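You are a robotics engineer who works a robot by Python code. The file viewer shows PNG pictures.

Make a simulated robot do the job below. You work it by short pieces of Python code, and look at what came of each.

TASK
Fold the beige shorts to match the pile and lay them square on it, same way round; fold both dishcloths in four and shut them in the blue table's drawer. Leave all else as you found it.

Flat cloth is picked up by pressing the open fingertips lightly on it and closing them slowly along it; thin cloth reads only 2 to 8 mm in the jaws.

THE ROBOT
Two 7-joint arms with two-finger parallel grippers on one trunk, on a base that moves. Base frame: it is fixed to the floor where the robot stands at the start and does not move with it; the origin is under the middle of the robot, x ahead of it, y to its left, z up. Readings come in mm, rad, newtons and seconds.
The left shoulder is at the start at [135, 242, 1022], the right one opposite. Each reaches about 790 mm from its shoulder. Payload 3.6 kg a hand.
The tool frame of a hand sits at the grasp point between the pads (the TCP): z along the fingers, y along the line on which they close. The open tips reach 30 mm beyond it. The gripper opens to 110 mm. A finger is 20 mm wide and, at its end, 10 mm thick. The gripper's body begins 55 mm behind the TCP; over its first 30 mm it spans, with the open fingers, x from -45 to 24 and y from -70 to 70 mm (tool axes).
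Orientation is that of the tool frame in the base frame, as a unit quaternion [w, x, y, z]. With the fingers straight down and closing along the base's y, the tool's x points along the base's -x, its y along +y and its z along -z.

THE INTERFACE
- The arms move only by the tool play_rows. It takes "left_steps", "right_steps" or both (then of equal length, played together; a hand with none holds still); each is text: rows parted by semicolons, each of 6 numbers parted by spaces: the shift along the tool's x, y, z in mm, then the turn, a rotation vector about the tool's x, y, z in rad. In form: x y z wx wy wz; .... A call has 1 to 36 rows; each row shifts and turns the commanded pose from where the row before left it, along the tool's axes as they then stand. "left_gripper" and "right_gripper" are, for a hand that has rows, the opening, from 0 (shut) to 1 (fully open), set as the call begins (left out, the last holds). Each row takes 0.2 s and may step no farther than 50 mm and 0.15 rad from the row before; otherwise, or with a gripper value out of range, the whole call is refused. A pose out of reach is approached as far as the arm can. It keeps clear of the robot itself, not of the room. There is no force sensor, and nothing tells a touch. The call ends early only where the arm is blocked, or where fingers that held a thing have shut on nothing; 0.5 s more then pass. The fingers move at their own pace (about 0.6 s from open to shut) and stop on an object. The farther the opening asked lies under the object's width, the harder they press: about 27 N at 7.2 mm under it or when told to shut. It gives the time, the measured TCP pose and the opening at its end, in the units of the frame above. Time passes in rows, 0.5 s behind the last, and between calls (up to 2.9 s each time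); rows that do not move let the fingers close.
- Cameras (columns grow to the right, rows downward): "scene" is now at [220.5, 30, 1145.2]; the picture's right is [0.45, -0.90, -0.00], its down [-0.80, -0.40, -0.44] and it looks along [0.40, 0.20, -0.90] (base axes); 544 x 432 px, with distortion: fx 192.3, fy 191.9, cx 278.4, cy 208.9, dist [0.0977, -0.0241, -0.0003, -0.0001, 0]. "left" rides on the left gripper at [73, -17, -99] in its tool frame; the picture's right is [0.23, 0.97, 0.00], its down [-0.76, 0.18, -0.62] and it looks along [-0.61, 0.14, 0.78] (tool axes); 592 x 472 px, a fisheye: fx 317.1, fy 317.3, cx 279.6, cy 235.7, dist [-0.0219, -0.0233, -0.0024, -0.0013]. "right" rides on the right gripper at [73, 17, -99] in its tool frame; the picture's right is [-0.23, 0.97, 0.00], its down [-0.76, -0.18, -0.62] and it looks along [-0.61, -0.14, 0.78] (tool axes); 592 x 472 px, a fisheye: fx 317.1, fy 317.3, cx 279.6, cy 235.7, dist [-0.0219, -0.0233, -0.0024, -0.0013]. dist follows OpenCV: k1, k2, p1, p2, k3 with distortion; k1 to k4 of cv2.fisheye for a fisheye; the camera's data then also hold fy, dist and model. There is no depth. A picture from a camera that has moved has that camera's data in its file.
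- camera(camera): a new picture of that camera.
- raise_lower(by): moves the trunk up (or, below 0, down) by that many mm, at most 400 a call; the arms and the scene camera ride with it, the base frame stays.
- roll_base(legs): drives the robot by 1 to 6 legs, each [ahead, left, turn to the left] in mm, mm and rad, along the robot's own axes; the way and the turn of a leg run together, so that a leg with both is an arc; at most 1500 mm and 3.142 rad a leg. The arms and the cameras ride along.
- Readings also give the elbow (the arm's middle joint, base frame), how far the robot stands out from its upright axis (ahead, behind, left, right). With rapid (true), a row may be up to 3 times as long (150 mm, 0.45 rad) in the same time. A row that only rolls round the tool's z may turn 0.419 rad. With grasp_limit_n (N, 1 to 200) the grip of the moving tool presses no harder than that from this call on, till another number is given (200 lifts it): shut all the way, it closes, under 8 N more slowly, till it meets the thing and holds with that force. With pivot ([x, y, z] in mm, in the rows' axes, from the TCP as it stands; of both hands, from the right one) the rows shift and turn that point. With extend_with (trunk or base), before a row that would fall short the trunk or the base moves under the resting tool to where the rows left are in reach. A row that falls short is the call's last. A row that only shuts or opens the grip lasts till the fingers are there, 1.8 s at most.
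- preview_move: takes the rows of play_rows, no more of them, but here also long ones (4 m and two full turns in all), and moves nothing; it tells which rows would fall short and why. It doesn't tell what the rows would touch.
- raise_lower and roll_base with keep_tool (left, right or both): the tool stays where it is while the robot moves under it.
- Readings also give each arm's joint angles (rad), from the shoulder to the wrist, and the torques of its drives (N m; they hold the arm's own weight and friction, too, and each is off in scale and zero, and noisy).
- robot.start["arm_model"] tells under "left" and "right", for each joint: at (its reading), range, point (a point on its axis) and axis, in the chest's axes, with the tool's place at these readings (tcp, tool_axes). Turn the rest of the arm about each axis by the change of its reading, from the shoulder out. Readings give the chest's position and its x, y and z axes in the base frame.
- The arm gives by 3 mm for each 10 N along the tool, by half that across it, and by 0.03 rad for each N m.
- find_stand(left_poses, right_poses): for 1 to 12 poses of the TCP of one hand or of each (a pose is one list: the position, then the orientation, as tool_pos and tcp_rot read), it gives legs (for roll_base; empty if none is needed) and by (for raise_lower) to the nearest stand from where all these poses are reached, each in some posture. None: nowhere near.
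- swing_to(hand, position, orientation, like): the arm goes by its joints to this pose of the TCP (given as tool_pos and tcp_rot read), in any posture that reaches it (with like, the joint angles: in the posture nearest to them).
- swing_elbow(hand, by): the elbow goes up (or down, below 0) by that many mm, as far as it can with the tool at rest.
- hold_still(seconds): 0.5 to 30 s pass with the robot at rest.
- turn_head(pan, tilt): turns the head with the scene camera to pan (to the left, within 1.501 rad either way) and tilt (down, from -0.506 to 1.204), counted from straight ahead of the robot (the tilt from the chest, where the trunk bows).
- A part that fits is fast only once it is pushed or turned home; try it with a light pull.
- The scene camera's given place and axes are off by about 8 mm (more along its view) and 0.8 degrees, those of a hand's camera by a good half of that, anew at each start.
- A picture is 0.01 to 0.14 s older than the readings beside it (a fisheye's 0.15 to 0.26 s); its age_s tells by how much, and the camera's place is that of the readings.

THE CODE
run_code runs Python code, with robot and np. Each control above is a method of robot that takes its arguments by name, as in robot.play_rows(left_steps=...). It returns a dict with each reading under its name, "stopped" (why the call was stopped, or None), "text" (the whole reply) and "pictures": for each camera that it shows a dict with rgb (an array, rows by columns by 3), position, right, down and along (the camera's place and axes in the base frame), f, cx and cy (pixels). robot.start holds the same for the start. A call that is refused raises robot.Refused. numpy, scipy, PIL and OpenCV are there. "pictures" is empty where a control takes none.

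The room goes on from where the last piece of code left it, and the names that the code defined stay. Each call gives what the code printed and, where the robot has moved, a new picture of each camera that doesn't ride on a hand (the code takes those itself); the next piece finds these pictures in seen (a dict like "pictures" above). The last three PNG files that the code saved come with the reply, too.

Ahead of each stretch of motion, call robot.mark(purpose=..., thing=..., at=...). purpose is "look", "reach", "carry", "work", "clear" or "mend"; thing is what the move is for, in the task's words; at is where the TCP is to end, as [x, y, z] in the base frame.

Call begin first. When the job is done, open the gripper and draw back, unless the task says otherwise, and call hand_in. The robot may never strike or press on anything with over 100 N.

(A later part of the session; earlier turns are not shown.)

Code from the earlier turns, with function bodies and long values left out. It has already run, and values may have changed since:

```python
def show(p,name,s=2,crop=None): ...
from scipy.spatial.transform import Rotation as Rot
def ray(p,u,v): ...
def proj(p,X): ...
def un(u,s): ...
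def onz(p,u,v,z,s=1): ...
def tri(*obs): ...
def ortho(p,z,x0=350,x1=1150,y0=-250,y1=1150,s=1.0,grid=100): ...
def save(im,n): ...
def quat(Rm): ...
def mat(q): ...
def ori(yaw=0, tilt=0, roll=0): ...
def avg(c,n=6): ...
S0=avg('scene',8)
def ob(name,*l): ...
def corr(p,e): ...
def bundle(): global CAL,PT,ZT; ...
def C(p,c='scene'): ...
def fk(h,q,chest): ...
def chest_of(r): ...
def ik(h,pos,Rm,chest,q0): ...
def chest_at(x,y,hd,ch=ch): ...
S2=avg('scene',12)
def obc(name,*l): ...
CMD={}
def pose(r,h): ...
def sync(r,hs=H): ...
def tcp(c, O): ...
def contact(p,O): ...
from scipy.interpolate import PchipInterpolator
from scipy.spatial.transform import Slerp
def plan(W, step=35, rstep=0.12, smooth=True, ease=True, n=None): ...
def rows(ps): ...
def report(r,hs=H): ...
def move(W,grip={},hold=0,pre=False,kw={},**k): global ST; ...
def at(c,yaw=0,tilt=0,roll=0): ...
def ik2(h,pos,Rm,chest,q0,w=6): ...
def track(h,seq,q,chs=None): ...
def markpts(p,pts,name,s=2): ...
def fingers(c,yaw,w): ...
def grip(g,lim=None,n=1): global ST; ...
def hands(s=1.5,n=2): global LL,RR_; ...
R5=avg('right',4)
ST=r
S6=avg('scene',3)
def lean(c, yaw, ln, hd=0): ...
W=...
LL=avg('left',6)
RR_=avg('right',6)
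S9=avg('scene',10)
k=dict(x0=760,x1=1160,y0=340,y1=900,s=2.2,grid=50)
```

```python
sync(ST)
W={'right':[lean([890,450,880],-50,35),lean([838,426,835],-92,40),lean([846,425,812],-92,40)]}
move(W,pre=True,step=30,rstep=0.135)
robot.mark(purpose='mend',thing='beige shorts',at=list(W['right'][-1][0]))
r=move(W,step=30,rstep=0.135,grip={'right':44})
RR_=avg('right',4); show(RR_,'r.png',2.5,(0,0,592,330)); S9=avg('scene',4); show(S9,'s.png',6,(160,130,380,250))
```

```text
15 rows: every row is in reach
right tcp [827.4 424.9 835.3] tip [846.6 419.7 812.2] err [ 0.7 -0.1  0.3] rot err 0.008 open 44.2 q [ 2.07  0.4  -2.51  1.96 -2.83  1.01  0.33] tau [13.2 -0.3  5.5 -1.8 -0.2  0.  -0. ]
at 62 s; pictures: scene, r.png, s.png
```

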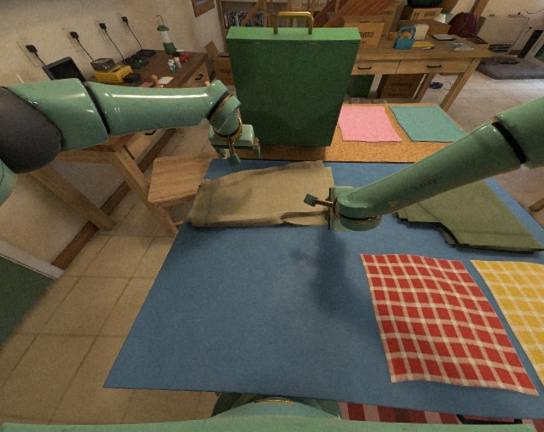

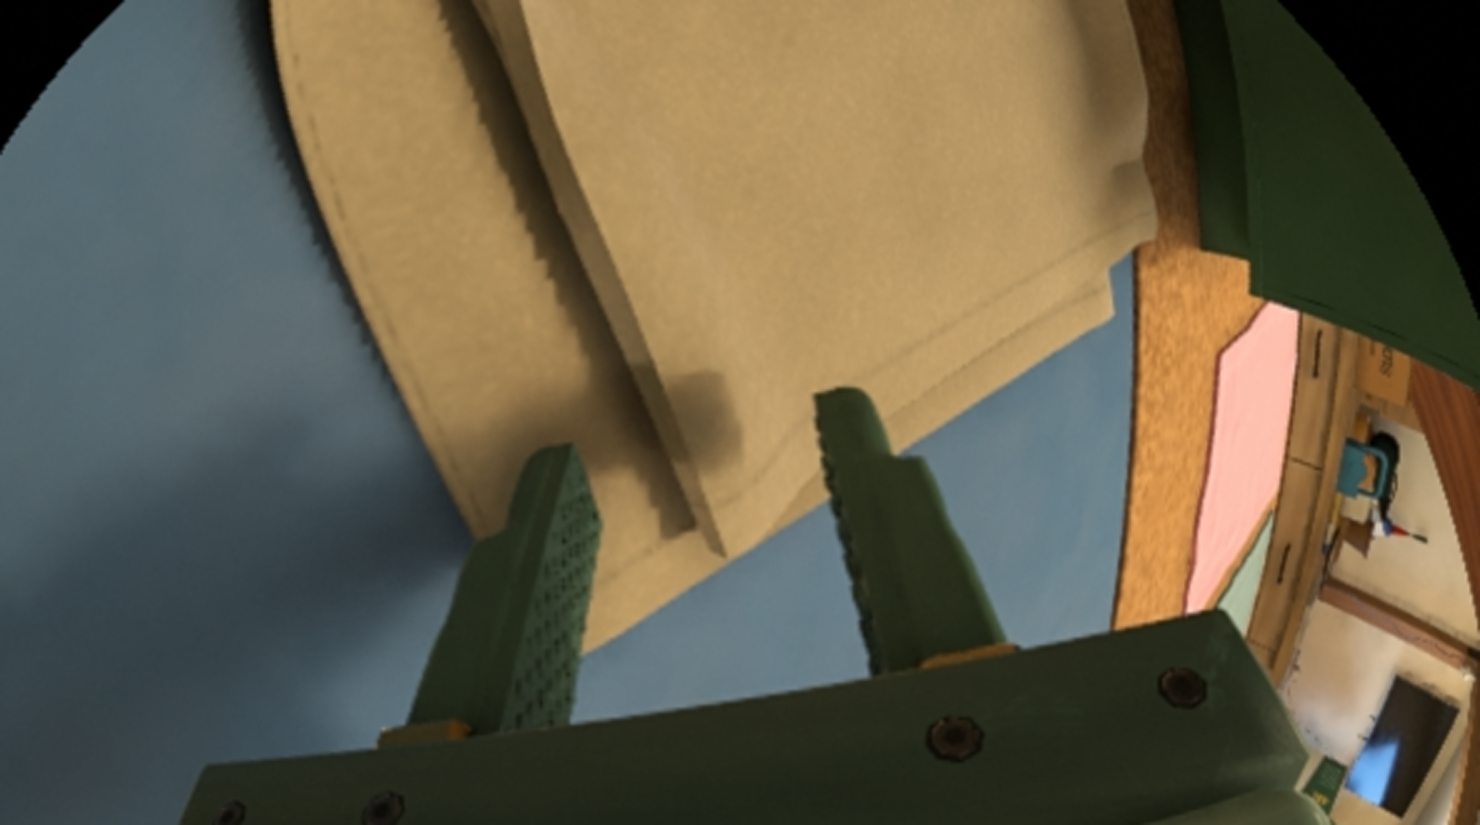

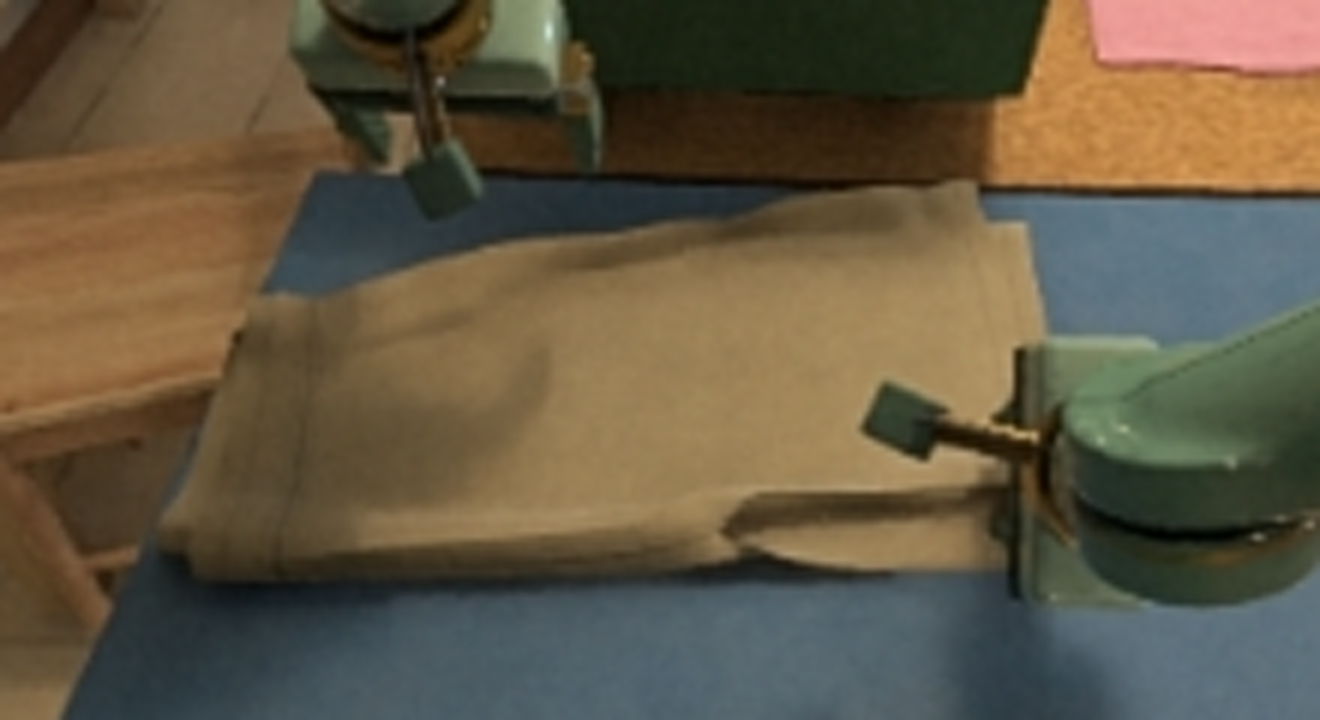

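```python
print(tri((C(RR_,'right'),724,557,2.5),(C(S9),1061+160*6,481+130*6,6)))
print('low corner far',onz(C(RR_,'right'),1113,318,785.5,2.5))
p,O=pose(ST,'right'); print('lower tip',p+O@[0,-22,30],p+O@[0,-32,30],p+O@[0,22,30])
```

```text
(array([853.5, 396. , 798.4]), [4.5, 4.5])
low corner far [1106.925  360.39   785.5  ]
lower tip [829.922 425.85  798.196] [822.279 426.179 791.755] [863.551 424.404 826.532]
at 62 s; pictures: none, as the robot has not moved
```

```python
for z in (781,785.5,790):
    print(z,[onz(C(RR_,'right'),u,v,z,2.5).round(1)[:2] for u,v in [(470,535),(380,345),(290,130),(586,655),(900,453),(1113,318),(1135,400),(1120,600)]])
```

```text
781 [array([811.3, 423. ]), array([811. , 467.7]), array([810.2, 513.9]), array([823.5, 378.5]), array([944. , 369.5]), array([1117.4,  356. ]), array([1147.6,  298.5]), array([1144.8,  159.5])]
785.5 [array([810.3, 425.3]), array([810. , 468.7]), array([809.2, 513.4]), array([822.1, 382.1]), array([938.9, 373.5]), array([1106.9,  360.4]), array([1136.2,  304.7]), array([1133.5,  169.9])]
790 [array([809.3, 427.6]), array([809. , 469.6]), array([808.2, 512.9]), array([820.7, 385.8]), array([933.7, 377.4]), array([1096.5,  364.8]), array([1124.8,  310.8]), array([1122.2,  180.4])]
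at 62 s; pictures: none, as the robot has not moved
```

```python
r=move({'right':[lean([883,423,812],-92,40)]},step=15)
RR_=avg('right',2); show(RR_,'r.png',2,(0,0,592,330))
r=grip({'right':0},lim=15)
RR_=avg('right',2); show(RR_,'r2.png',2,(0,0,592,330))
```

```text
right tcp [863.8 423.2 835.1] tip [883.  418.3 812. ] err [0.1 0.2 0.1] rot err 0.007 open 44.2 q [ 2.01  0.43 -2.42  1.82 -2.73  0.95  0.16] tau [14.5 -0.2  5.7 -1.8 -0.3 -0.1 -0. ]
right tcp [863.6 422.5 835.2] tip [882.7 418.  812. ] err [-0.1 -0.5  0.2] rot err 0.007 open 2.3 q [ 2.01  0.43 -2.42  1.82 -2.72  0.95  0.15] tau [15.1  0.3  5.5 -2.2 -0.2 -0.1 -0.1]
dt 2.5
at 66 s; pictures: scene, r.png, r2.png
```

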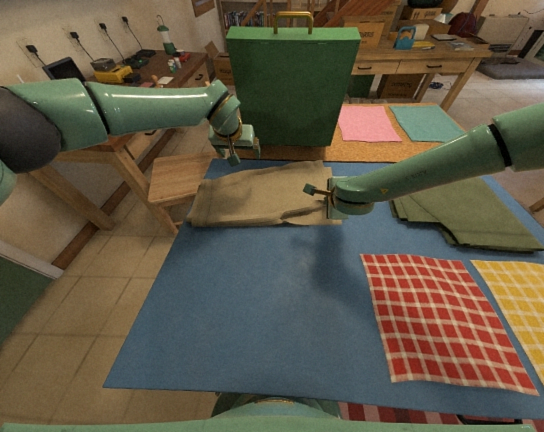

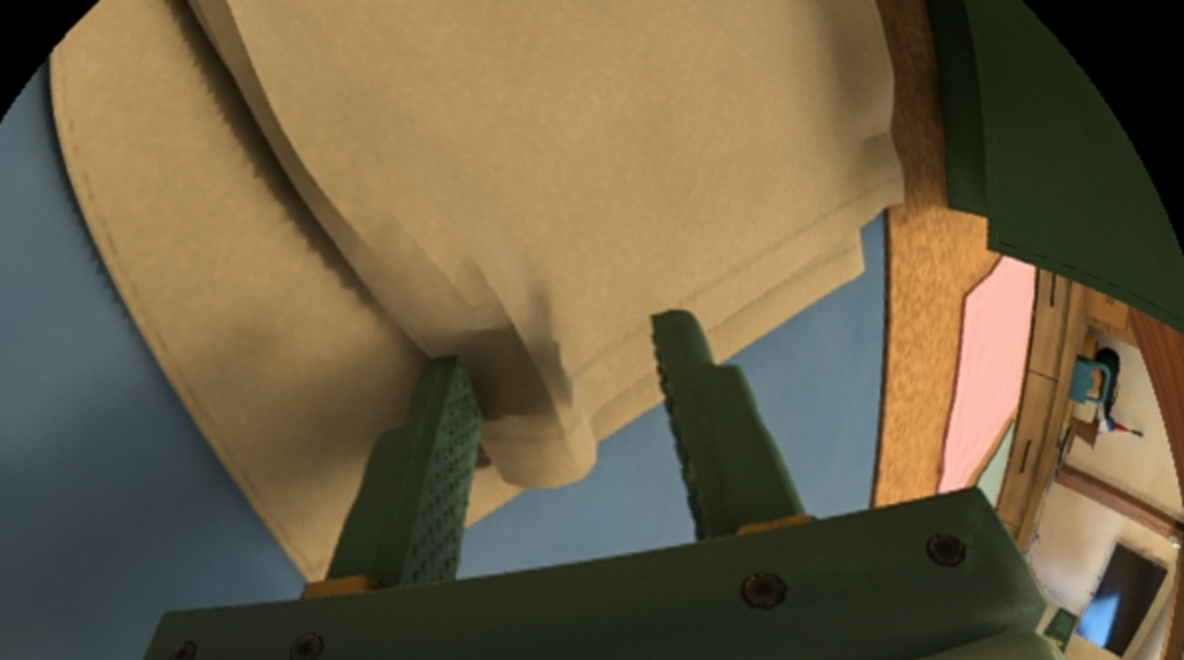

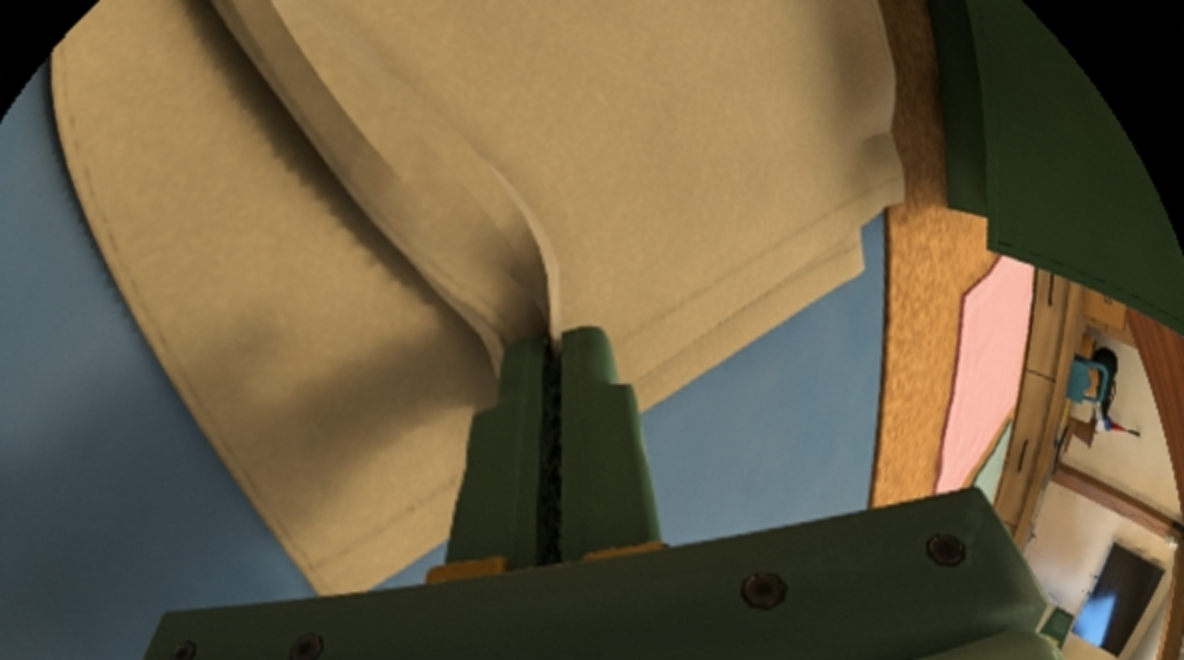

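```python
robot.mark(purpose='mend',thing='beige shorts',at=list(lean([833,416,810],-92,36)[0]))
r=move({'right':[lean([833,416,810],-92,36)]},step=12)
hands(); S9=avg('scene',4); show(S9,'s.png',6,(160,130,380,250))
show(RR_,'r2.png',2,(0,0,592,330))
```

```text
right tcp [816.1 415.3 834.4] tip [833.7 411.  810.1] err [ 0.7 -0.7  0.1] rot err 0.006 open 2.3 q [ 1.98  0.55 -2.35  1.99 -2.76  1.09  0.05] tau [12.7 -0.5  5.7 -1.4 -0.3  0.   0. ]
at 67 s; pictures: scene, h.png, s.png, r2.png
```

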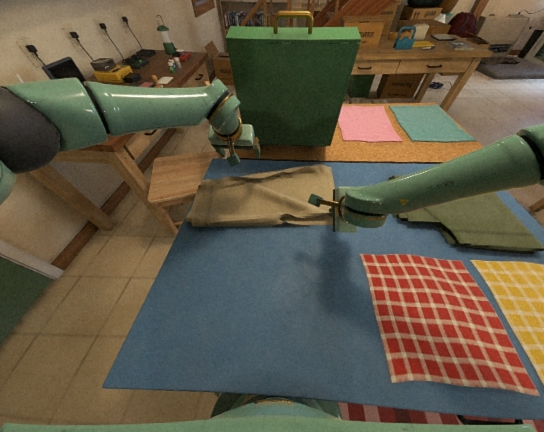

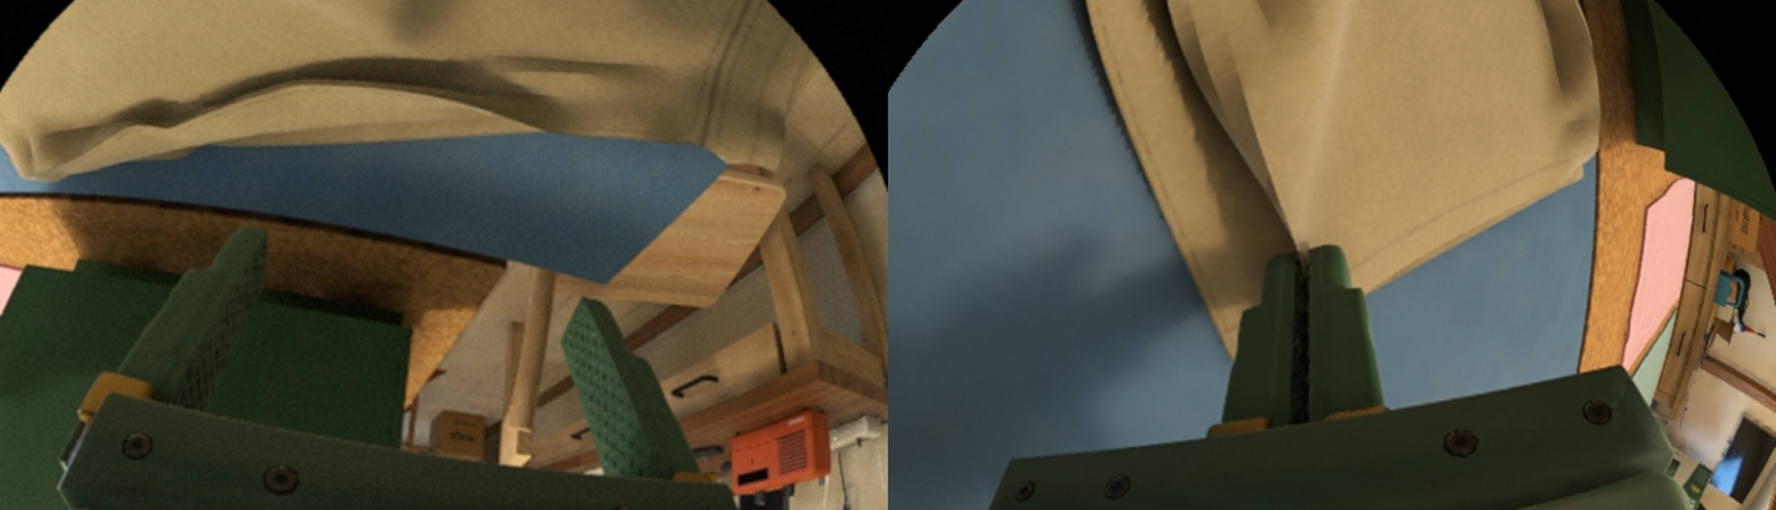

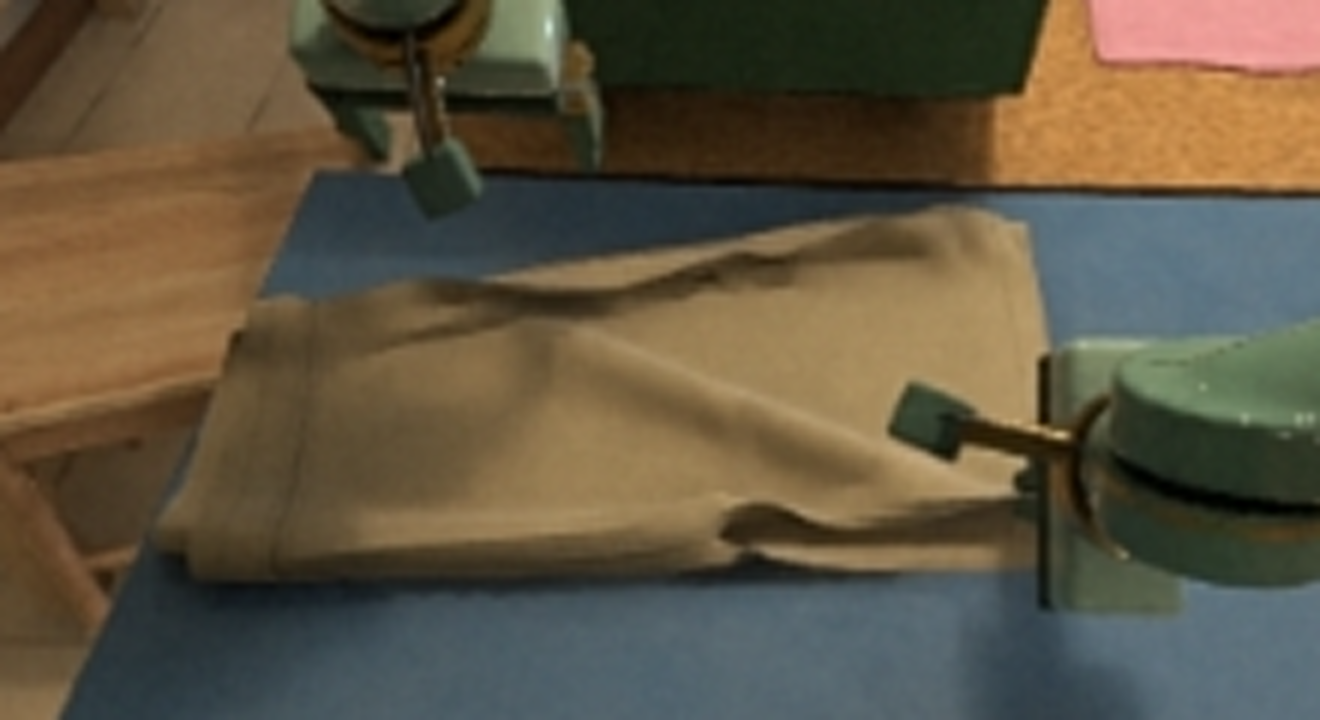

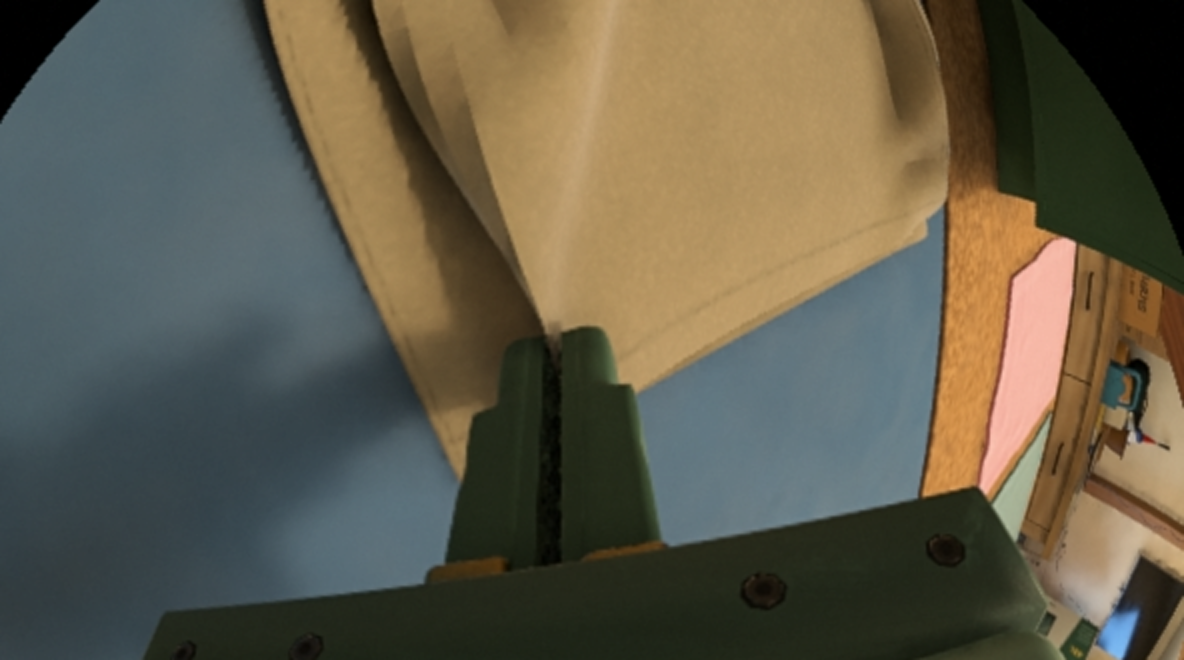

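```python
robot.mark(purpose='clear',thing='beige shorts',at=list(lean([790,470,880],-110,25)[0]))
r=grip({'right':24})
r=move({'right':[lean([812,416,822],-92,36),lean([790,440,865],-100,30),lean([780,480,890],-120,22)]},step=25)
hands(); S9=avg('scene',6); show(S9,'s.png',6,(160,130,380,250))
save(ortho(C(S9),792,**k),'c.png')
```

```text
right tcp [816.  415.  834.5] tip [833.4 410.3 810. ] err [ 0.6 -1.   0.2] rot err 0.009 open 24.2 q [ 1.99  0.55 -2.35  1.98 -2.74  1.09  0.05] tau [14.4 -0.6  6.5 -1.4 -0.3 -0.2 -0. ]
dt 0.6
right tcp [769.1 478.9 917.8] tip [775.7 470.2 888.1] err [ 0.3 -1.1 -0. ] rot err 0.006 open 24.2 q [ 2.09  0.5  -2.07  2.04 -2.24  1.34  0.19] tau [13.  -0.7  6.1 -1.6 -0.2 -0.1 -0. ]
at 70 s; pictures: scene, h.png, s.png, c.png
```

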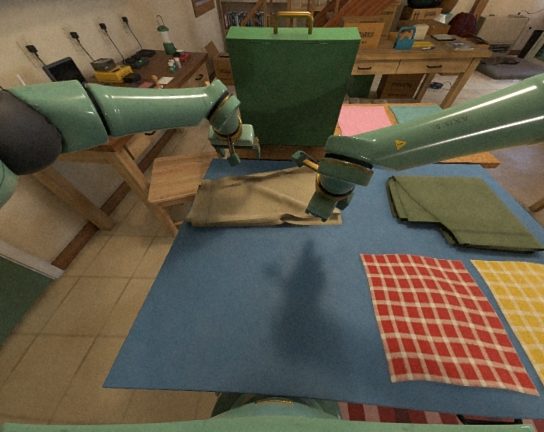

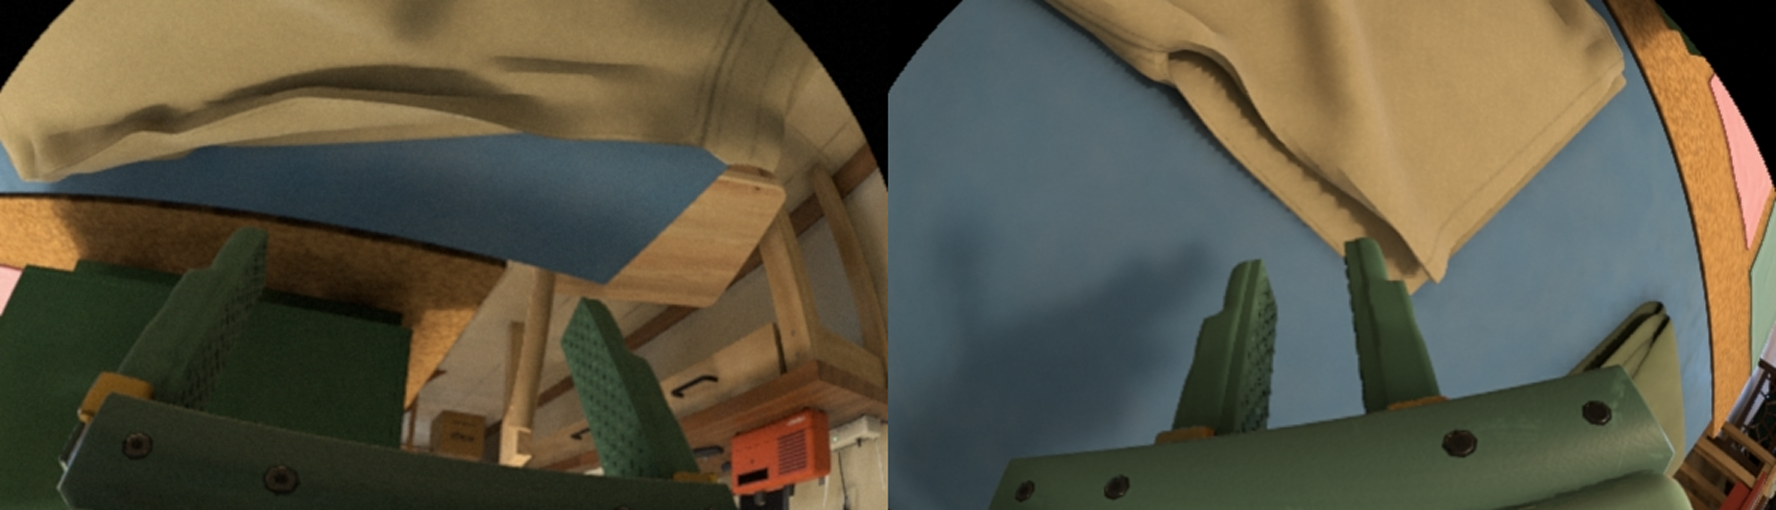

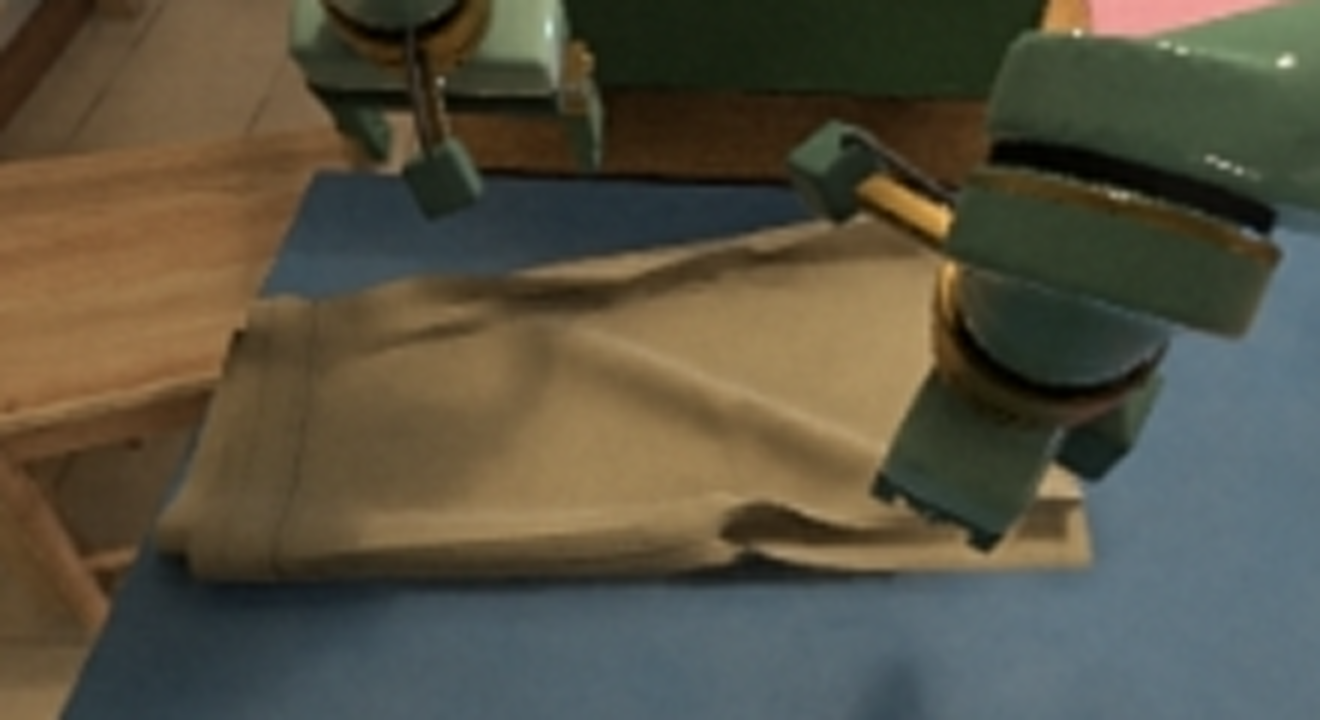

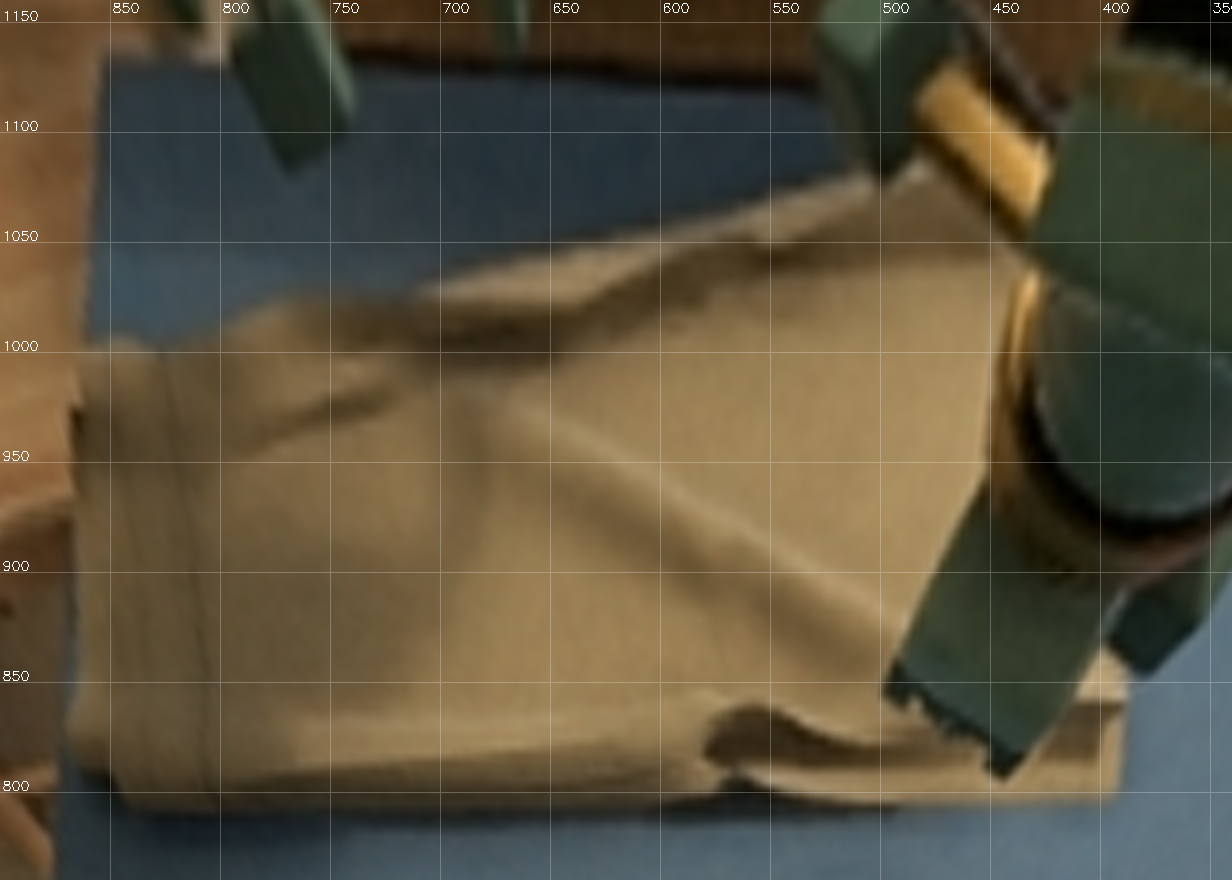

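```python
k2=dict(x0=660,x1=1040,y0=-140,y1=280,s=2.6,grid=50)
def enh(im):
    im=im.astype(float); m=np.array([115,110,70.]); return np.clip((im-m)*2.5+128,0,255).astype(np.uint8)
save(enh(ortho(C(R5,'right'),810,**k2)),'a.png')
S10=avg('scene',16)
save(enh(ortho(C(S10),810,**k2)),'b.png')
save(enh(ortho(C(S0),810,**k2)),'c.png')
```

```text
at 70 s; pictures: a.png, b.png, c.png
```

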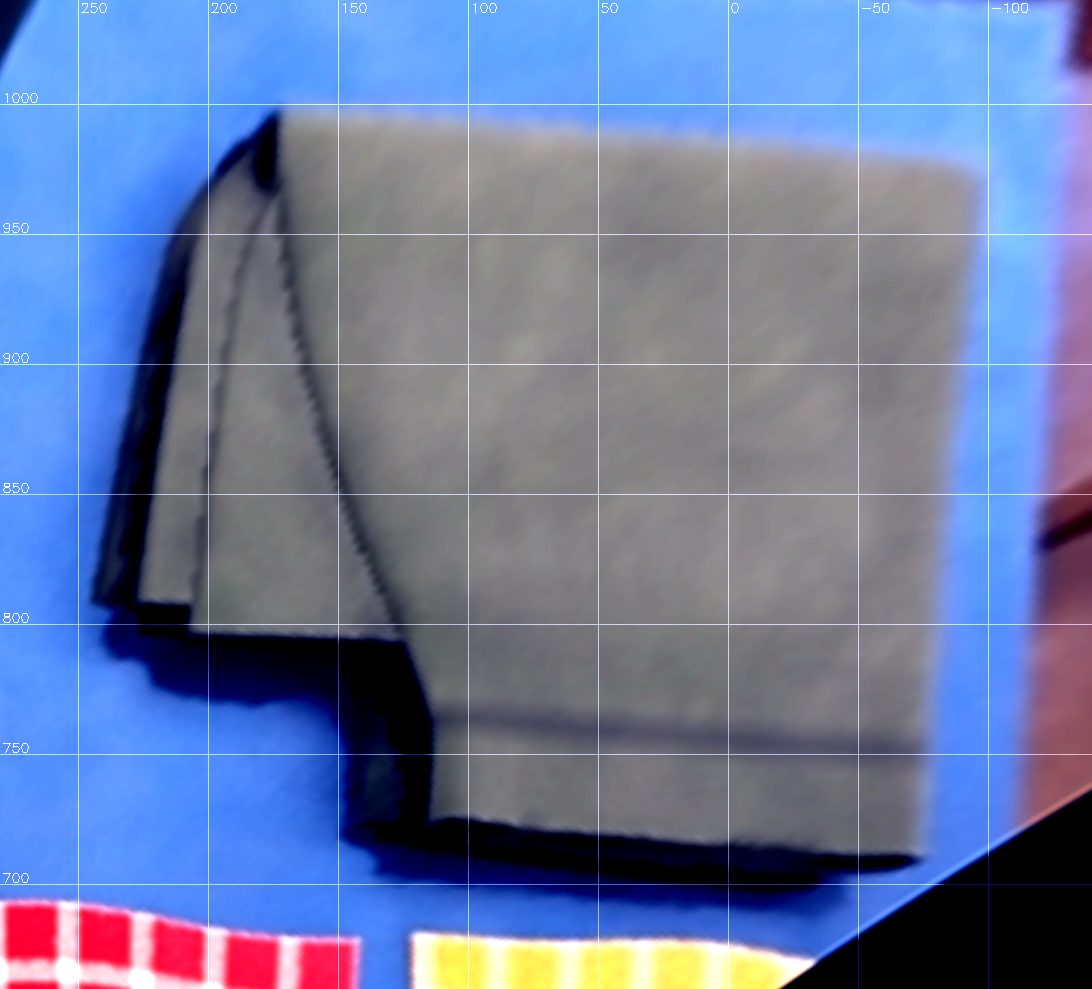

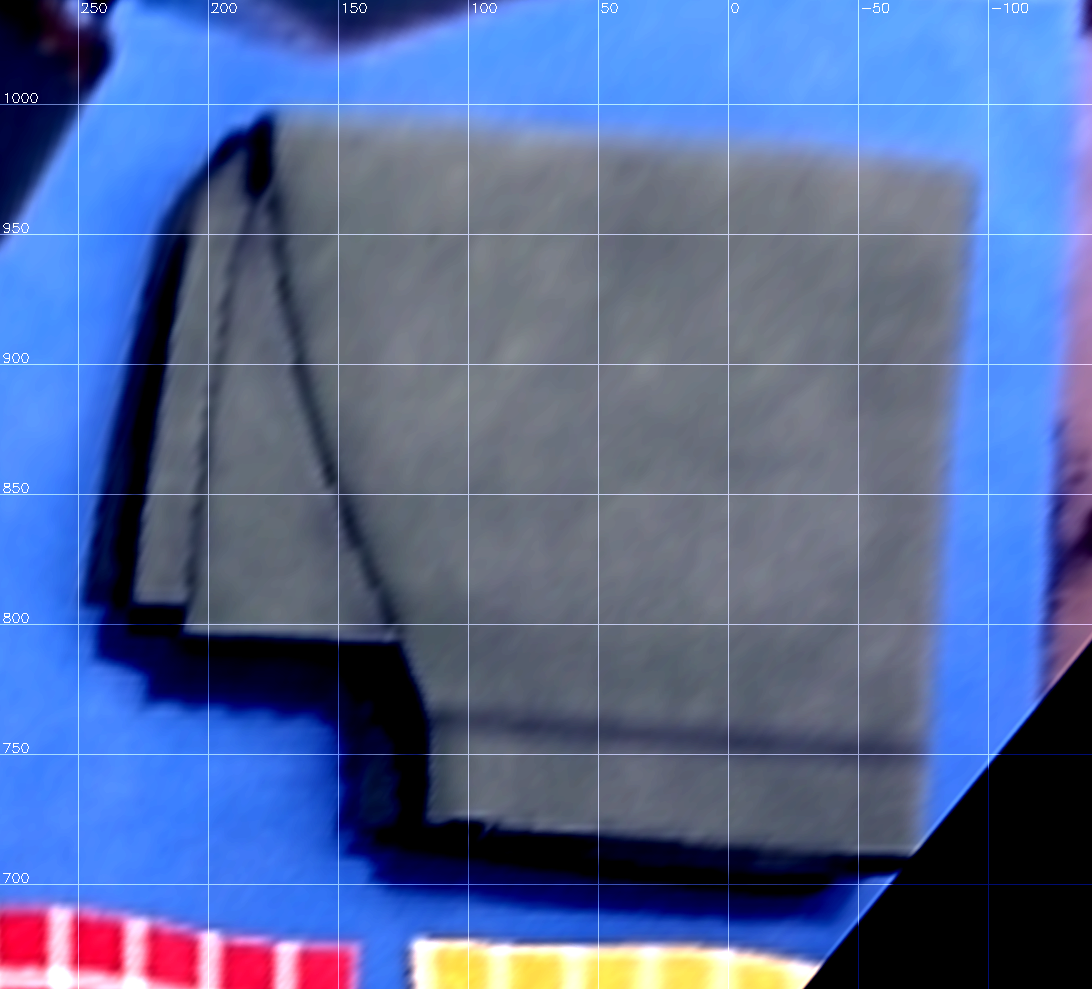

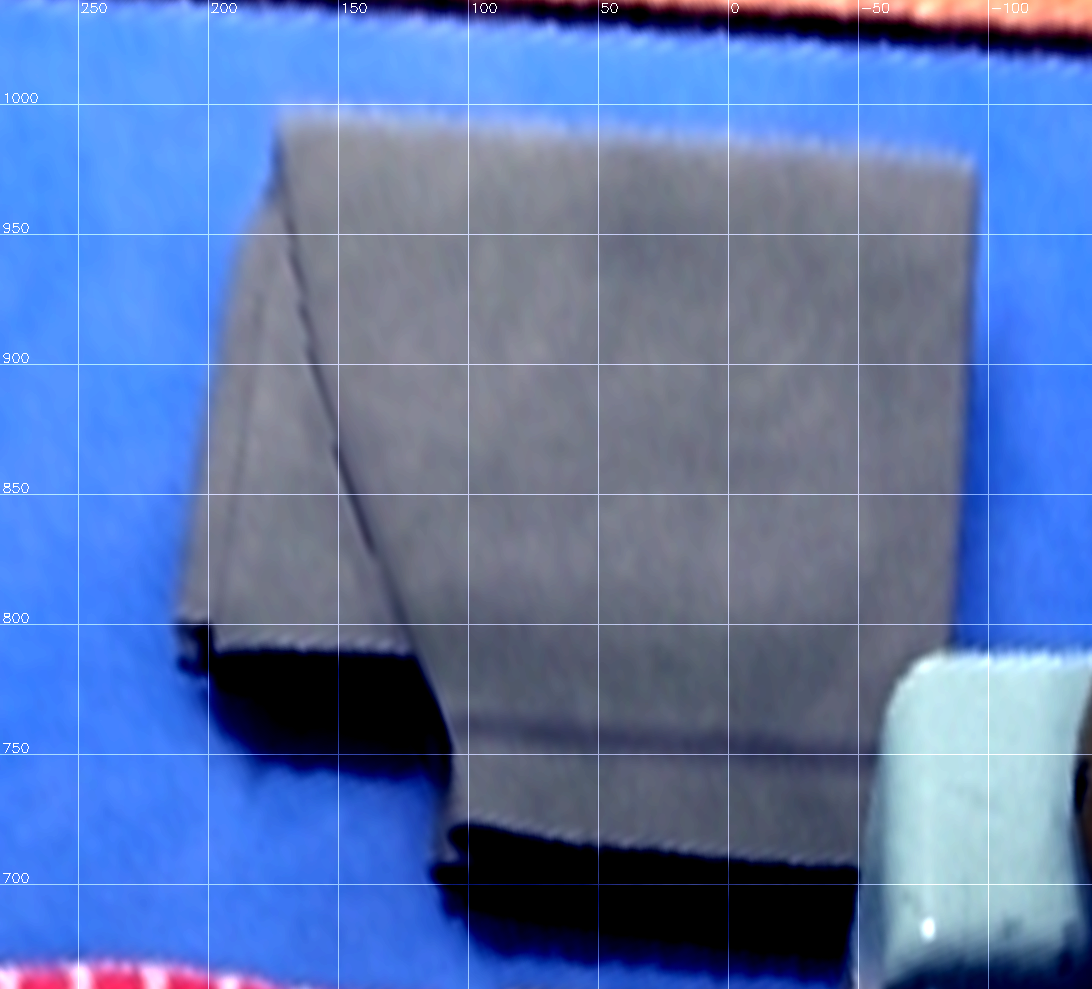

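```python
rb=np.array(ST['robot x, y, heading']); cp,cR=chest_of(ST); Rz=Rot.from_euler('z',-rb[2]).as_matrix()
chN=(Rz@(cp-[rb[0],rb[1],0])+[1,1,0],Rz@cR); print(chN)
def segd(a,b,c,d):
    t=np.linspace(0,1,12)[:,None]; A=a+(b-a)*t; B=c+(d-c)*t
    return np.linalg.norm(A[:,None]-B[None],axis=2).min()
def caps(h,q,c):
    p,O,pts=fk(h,q,c); s=-17 if h=='left' else 17
    cam=p+O@[73,s,-99]
    return [(pts[3],pts[5],45,'fore'),(pts[5],p-O[:,2]*110,48,'wrist'),(p+O@[-10,-40,-80],p+O@[-10,40,-80],36,'body'),(cam,cam,28,'cam'),(p+O[:,2]*25,p-O[:,2]*50,14,'fing')]
def clear(ql,qr,c):
    return min((round(segd(a[0],a[1],b[0],b[1])-a[2]-b[2]),a[3],b[3]) for a in caps('left',ql,c) for b in caps('right',qr,c))
def edge_x(y): return 391+(y+145)*0.0613
for hd in (-0.06,-0.2,-0.35):
  for y in (480,540,600):
    D=hd+0.06; x=edge_x(y)-(123*np.cos(D)+165*abs(np.sin(D))+12); c=chest_at(x,y,hd,ch=chN)
    for tl,tr in((32,28),(38,32)):
        ql,el=ik2('left',*at([1042,579,786],176,-tl),c,[1.6,0.1,-1.9,0.7,-2.0,0.9,0.5]); qr,er=ik2('right',*at([832,592,786],176,-tr),c,[1.74,-0.2,-2.0,1.4,-2.5,1.5,1.5])
        print(hd,round(x),y,tl,tr,ql.round(2),round(el,1),qr.round(2),round(er,1),clear(ql,qr,c))
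```

```text
(array([  53.317,   -1.686, 1132.   ]), array([[ 0.982, -0.   ,  0.187],
       [ 0.   ,  1.   ,  0.   ],
       [-0.186,  0.   ,  0.983]]))
-0.06 294 480 32 28 [ 1.57  0.13 -1.82  0.63 -2.06  0.92  0.44] 0.0 [ 1.61 -0.33 -1.91  1.02 -2.46  1.41  1.16] 0.4 (-3, 'fore', 'wrist')
-0.06 294 480 38 32 [ 1.6   0.21 -1.91  0.82 -2.21  0.82  0.74] 0.1 [ 1.62 -0.33 -1.96  1.08 -2.52  1.41  1.26] 0.4 (-1, 'fore', 'cam')
-0.06 298 540 32 28 [ 1.54 -0.08 -1.79  0.37 -2.04  0.94  0.38] 0.6 [ 1.72 -0.15 -2.02  1.31 -2.41  1.34  1.31] 0.1 (-12, 'fore', 'wrist')
-0.06 298 540 38 32 [ 1.57  0.03 -1.91  0.66 -2.2   0.85  0.73] 0.1 [ 1.74 -0.16 -2.07  1.36 -2.47  1.34  1.42] 0.2 (-1, 'fore', 'cam')
-0.06 302 600 32 28 [ 1.51 -0.25 -1.79  0.22 -2.06  0.92  0.4 ] 13.7 [ 1.79  0.01 -2.09  1.52 -2.41  1.28  1.41] 0.1 (-12, 'fore', 'wrist')
-0.06 302 600 38 32 [ 1.5  -0.22 -1.84  0.3  -2.14  0.85  0.57] 2.4 [ 1.82 -0.01 -2.14  1.56 -2.49  1.27  1.52] 0.2 (-7, 'fore', 'cam')
-0.2 272 480 32 28 [ 1.59  0.36 -1.84  0.79 -2.1   0.91  0.54] 0.1 [ 1.38 -0.38 -1.59  0.93 -2.81  1.43  0.89] 29.5 (32, 'fore', 'cam')
-0.2 272 480 38 32 [ 1.61  0.42 -1.92  0.94 -2.26  0.82  0.82] 0.1 [ 1.39 -0.38 -1.65  0.96 -2.84  1.41  0.96] 26.2 (23, 'fore', 'cam')
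-0.2 276 540 32 28 [ 1.58  0.19 -1.85  0.64 -2.09  0.94  0.56] 0.0 [ 1.58 -0.35 -1.88  0.97 -2.45  1.34  1.02] 0.5 (10, 'fore', 'cam')
-0.2 276 540 38 32 [ 1.61  0.26 -1.94  0.83 -2.24  0.86  0.85] 0.1 [ 1.6  -0.34 -1.93  1.04 -2.51  1.32  1.13] 0.4 (3, 'fore', 'cam')
-0.2 280 600 32 28 [ 1.53 -0.07 -1.8   0.28 -2.04  0.95  0.42] 2.1 [ 1.69 -0.16 -1.98  1.23 -2.39  1.27  1.14] 0.1 (-7, 'fore', 'wrist')
-0.2 280 600 38 32 [ 1.57  0.06 -1.92  0.6  -2.2   0.88  0.78] 0.1 [ 1.71 -0.17 -2.03  1.28 -2.46  1.24  1.27] 0.2 (1, 'fore', 'cam')
-0.35 252 480 32 28 [ 1.6   0.6  -1.84  0.94 -2.14  0.91  0.62] 0.1 [ 1.33 -0.38 -1.58  1.01 -2.8   1.24  0.87] 77.1 (81, 'fore', 'cam')
-0.35 252 480 38 32 [ 1.62  0.65 -1.92  1.06 -2.31  0.82  0.88] 0.1 [ 1.34 -0.38 -1.61  1.02 -2.84  1.22  0.93] 72.9 (70, 'fore', 'cam')
-0.35 256 540 32 28 [ 1.61  0.45 -1.87  0.84 -2.14  0.94  0.67] 0.1 [ 1.37 -0.38 -1.59  0.94 -2.77  1.33  0.79] 38.3 (46, 'fore', 'cam')
-0.35 256 540 38 32 [ 1.63  0.5  -1.95  0.98 -2.31  0.86  0.94] 0.1 [ 1.36 -0.38 -1.6   0.96 -2.84  1.32  0.84] 33.4 (35, 'fore', 'cam')
-0.35 260 600 32 28 [ 1.59  0.26 -1.86  0.65 -2.11  0.97  0.64] 0.1 [ 1.47 -0.38 -1.7   0.85 -2.58  1.33  0.76] 2.9 (15, 'fore', 'cam')
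-0.35 260 600 38 32 [ 1.62  0.32 -1.96  0.83 -2.27  0.89  0.93] 0.1 [ 1.55 -0.38 -1.87  0.92 -2.49  1.23  0.94] 0.6 (6, 'fore', 'cam')
at 70 s; pictures: none, as the robot has not moved
```

```python
print('seat',tri((C(S2),405,430,2.5),(C(S6),370,503,2.5)),tri((C(S2),413,340,2.5),(C(S6),385,398,2.5)))
print('chair leg',onz(C(S6),440,583,0,2.5),'desk leg',onz(C(S6),280,570,0,2.5),onz(C(S2),305,503,0,2.5),'desk corner',tri((C(S2),337,293,2.5),(C(S6),285,363,2.5)),'wall',onz(C(S2),205,605,0,2.5),onz(C(S2),10,860,0,2.5))
lp=list(map(float,at([1042,579,786],-4,0)[0]))+list(map(float,quat(ori(-4)))); rp=list(map(float,at([832,592,786],-4,0)[0]))+list(map(float,quat(ori(-4))))
print(robot.find_stand(left_poses=[lp],right_poses=[rp])['text'])
for st in [(700,1070,-1.15),(740,1070,-1.3),(660,1060,-1.05)]:
    c=chest_at(*st,ch=chN)
    for z in (786,1130):
        ql,el=ik2('left',*at([1042,579,z],-4,0),c,[1.7,0.3,-1.9,1.1,-2.0,1.4,-1.2]); qr,er=ik2('right',*at([832,592,z],-4,0),c,[1.8,0.3,-1.9,1.4,-2.0,1.4,2.4])
        print(st,z,ql.round(2),round(el,1),qr.round(2),round(er,1),clear(ql,qr,c),fk('left',ql,c)[2][3].round())
for st in [(255,40,-0.06)]:
    c=chest_at(*st,ch=chN)
    for x,z,ln in ((720,1110,0),(850,980,15),(985,830,30)):
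        ql,el=ik2('left',*lean([x+15,146,z],86,ln),c,[1.7,0.3,-1.9,1.1,-2.0,1.4,-1.2]); qr,er=ik2('right',*lean([x,-62,z],86,ln),c,[1.8,0.3,-1.9,1.4,-2.0,1.4,2.4])
        print(st,z,ql.round(2),round(el,1),qr.round(2),round(er,1),clear(ql,qr,c))
```

```text
seat (array([1233.7, 1330.8,  424.4]), [1.2, 1.2]) (array([1544.2, 1386.5,  489.4]), [1.5, 1.5])
chair leg [1292.26  1365.915    0.   ] desk leg [1348.836 1847.406    0.   ] [1358.253 1884.433    0.   ] desk corner (array([1283.1, 1330.8,  746.5]), [3.0, 3.0]) wall [ 976.82 1958.94    0.  ] [ 391.064 1979.194    0.   ]
legs: [[525.0, 450.0, 0.0], [0.0, 0.0, -1.571]]
by: 0.0
(700, 1070, -1.15) 786 [ 1.64  0.26 -1.81  1.07 -1.98  1.53 -1.69] 0.0 [ 1.47  0.37 -1.56  1.56 -2.39  1.77  2.71] 0.2 (63, 'cam', 'wrist') [1121.  845. 1087.]
(700, 1070, -1.15) 1130 [ 2.28  0.14 -1.89  0.79 -1.82  2.21 -2.22] 0.2 [ 2.33  0.3  -1.71  1.36 -1.78  2.13  2.39] 0.0 (63, 'cam', 'wrist') [1074.  858. 1278.]
(740, 1070, -1.3) 786 [ 1.66  0.47 -1.82  1.36 -2.03  1.5  -1.45] 0.0 [ 1.52  0.27 -1.64  1.51 -2.32  1.72  2.64] 0.2 (63, 'cam', 'wrist') [1179.  818. 1093.]
(740, 1070, -1.3) 1130 [ 2.34  0.38 -1.86  1.14 -1.82  2.17 -1.94] 0.1 [ 2.34  0.21 -1.71  1.31 -1.75  2.11  2.28] 0.0 (63, 'cam', 'wrist') [1144.  843. 1286.]
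(660, 1060, -1.05) 786 [ 1.63  0.14 -1.8   0.87 -1.96  1.55 -1.89] 0.0 [ 1.43  0.39 -1.51  1.57 -2.45  1.82  2.76] 0.3 (63, 'cam', 'wrist') [1071.  857. 1081.]
(660, 1060, -1.05) 1130 [ 2.23 -0.04 -1.93  0.47 -1.87  2.31 -2.52] 0.9 [ 2.33  0.32 -1.7   1.37 -1.8   2.15  2.47] 0.1 (62, 'cam', 'wrist') [1009.  854. 1261.]
(255, 40, -0.06) 1110 [ 2.34  0.52 -1.73  1.6  -1.78  2.09 -1.23] 0.0 [ 2.32  0.35 -1.7   1.5  -1.74  2.06  2.03] 0.0 (61, 'cam', 'wrist')
(255, 40, -0.06) 980 [ 2.04  0.47 -1.8   1.44 -2.02  1.63 -1.1 ] 0.0 [ 2.02  0.28 -1.77  1.34 -2.01  1.63  2.15] 0.0 (61, 'cam', 'wrist')
(255, 40, -0.06) 830 [ 1.67  0.21 -1.85  0.81 -2.1   1.06 -1.09] 0.0 [ 1.63 -0.04 -1.8   0.57 -2.08  1.07  2.06] 0.1 (62, 'cam', 'body')
at 70 s; pictures: scene
```

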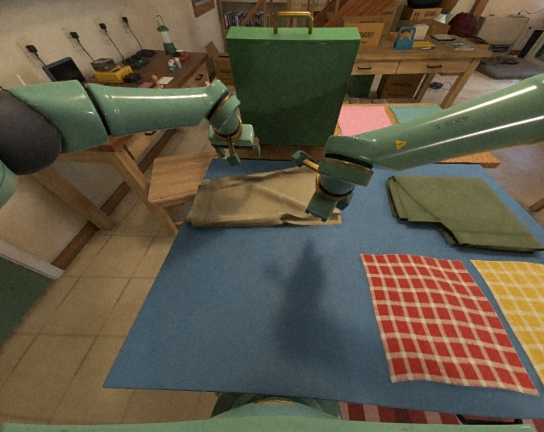

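```python
def plan2(W,step,rstep,lim=(140,0.43)):
    # as plan, for rapid rows
    hs=list(W); A={h:[CMD[h]]+list(W[h]) for h in hs}; m=len(A[hs[0]])
    seg=[max(max(np.linalg.norm(A[h][i+1][0]-A[h][i][0])/step,Rot.from_matrix(A[h][i][1].T@A[h][i+1][1]).magnitude()/rstep) for h in hs)+1e-3 for i in range(m-1)]
    t=np.concatenate([[0],np.cumsum(seg)]); N=int(np.ceil(t[-1]))+2
    v=np.ones(N); v[0]=v[-1]=0.4; v[1]=v[-2]=0.8; tt=np.clip(np.concatenate([[0],np.cumsum(v)])/v.sum()*t[-1],0,t[-1])
    return {h:list(zip(PchipInterpolator(t,np.array([a[0] for a in A[h]]))(tt),Slerp(t,Rot.from_matrix([a[1] for a in A[h]]))(tt).as_matrix())) for h in hs}
def move2(W,grip={},step=45,rstep=0.3,pre=False):
    global ST
    pl=plan2(W,step,rstep); a={h+'_steps':'; '.join(rows(pl[h])) for h in pl}
    if pre: print(len(pl[list(pl)[0]])-1,robot.preview_move(**a)['text']); return
    for h in grip: a[h+'_gripper']=min(1,grip[h]/110)
    r=robot.play_rows(rapid=True,**a); ST=r
    for h in pl: CMD[h]=pl[h][-1]
    report(r,list(pl))
    if r['stopped']: print(r['text']); sync(r,list(pl))
    return r
def twist(a,b):
    # leg from base pose a to base pose b, as one arc
    th=b[2]-a[2]; d=Rot.from_euler('z',-a[2]).as_matrix()[:2,:2]@(np.array(b[:2],float)-a[:2])
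    if abs(th)>1e-4:
        V=np.array([[np.sin(th),-(1-np.cos(th))],[1-np.cos(th),np.sin(th)]])/th; d=np.linalg.solve(V,d)
    return [float(d[0]),float(d[1]),float(th)]
def drive(*ps,**k):
    global ST
    a=np.array(ST['robot x, y, heading']); legs=[]
    for b in ps: legs.append(twist(a,b)); a=np.array(b,float)
    print('legs',np.round(legs,2).tolist())
    r=robot.roll_base(legs=legs,**k); ST=r; print(r['stopped'],r['robot x, y, heading'],r['chest position'],r['stands out'],r['left_elbow'],r['right_elbow'])
    r=robot.camera(camera='scene')
    if 'left_tool_pos' in r: ST=r
    sync(ST); return ST
W={'left':[lean([930,760,915],80,18),lean([870,800,915],165,8),lean([820,800,910],247,0)],
   'right':[lean([778,482,895],-118,15),lean([778,486,900],-115,8),lean([780,490,905],-113,0)]}
move2(W,pre=True)
robot.mark(purpose='reach',thing='beige shorts',at=[1042,579,930])
r=move2(W,grip={'left':50,'right':50})
r=drive((200,800,0),(280,1170,-0.7))
```

```text
17 every row is in reach
left tcp [819.7 800.3 941.5] tip [819.4 800.1 911.5] err [-0.3  0.3  1.5] rot err 0.006 open 49.8 q [ 1.6   0.69 -1.34  1.61 -2.42  2.12  1.34] tau [16.8  0.4  7.5  0.8  0.  -0.  -0.1]
right tcp [780.  489.5 935.2] tip [779.9 489.3 905.2] err [ 0.  -0.5  0.2] rot err 0.003 open 50.3 q [ 2.06  0.41 -1.99  1.69 -1.74  1.49 -0.43] tau [15.   0.3  7.  -2.6  0.1 -0.1 -0.1]
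legs [[-90.22, 206.33, 0.01], [-52.79, 382.77, -0.7]]
None [271.2, 1154.5, -0.677] [329.5, 1105.7, 1127.5] [590.0, 310.0, 500.0, 420.0] [806.9, 1268.0, 1090.1] [343.9, 645.1, 1206.2]
at 79 s; pictures: scene
```

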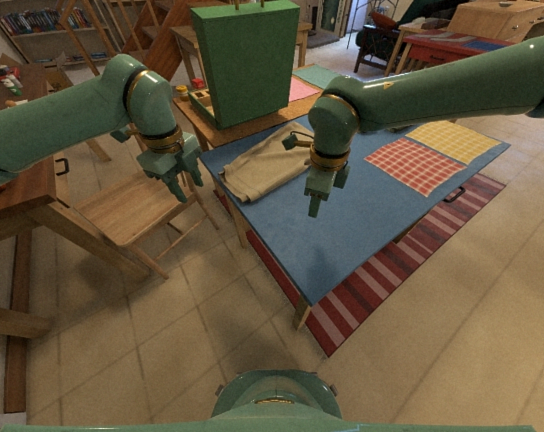

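```python
r=drive((540,1160,-1.26),(725,1088,-1.26))
S11=avg('scene',8); hands(); show(S11,'s.png',2.5)
k=dict(x0=760,x1=1160,y0=340,y1=900,s=2.2,grid=50)
save(ortho(C(S11),792,**k),'c.png')
```

```text
legs [[149.87, 227.83, -0.58], [125.13, 154.12, 0.0]]
None [726.9, 1087.4, -1.25] [751.0, 1014.2, 1127.4] [590.0, 330.0, 500.0, 420.0] [1241.9, 894.1, 1090.0] [515.1, 618.0, 1206.0]
at 91 s; pictures: scene, h.png, s.png, c.png
```

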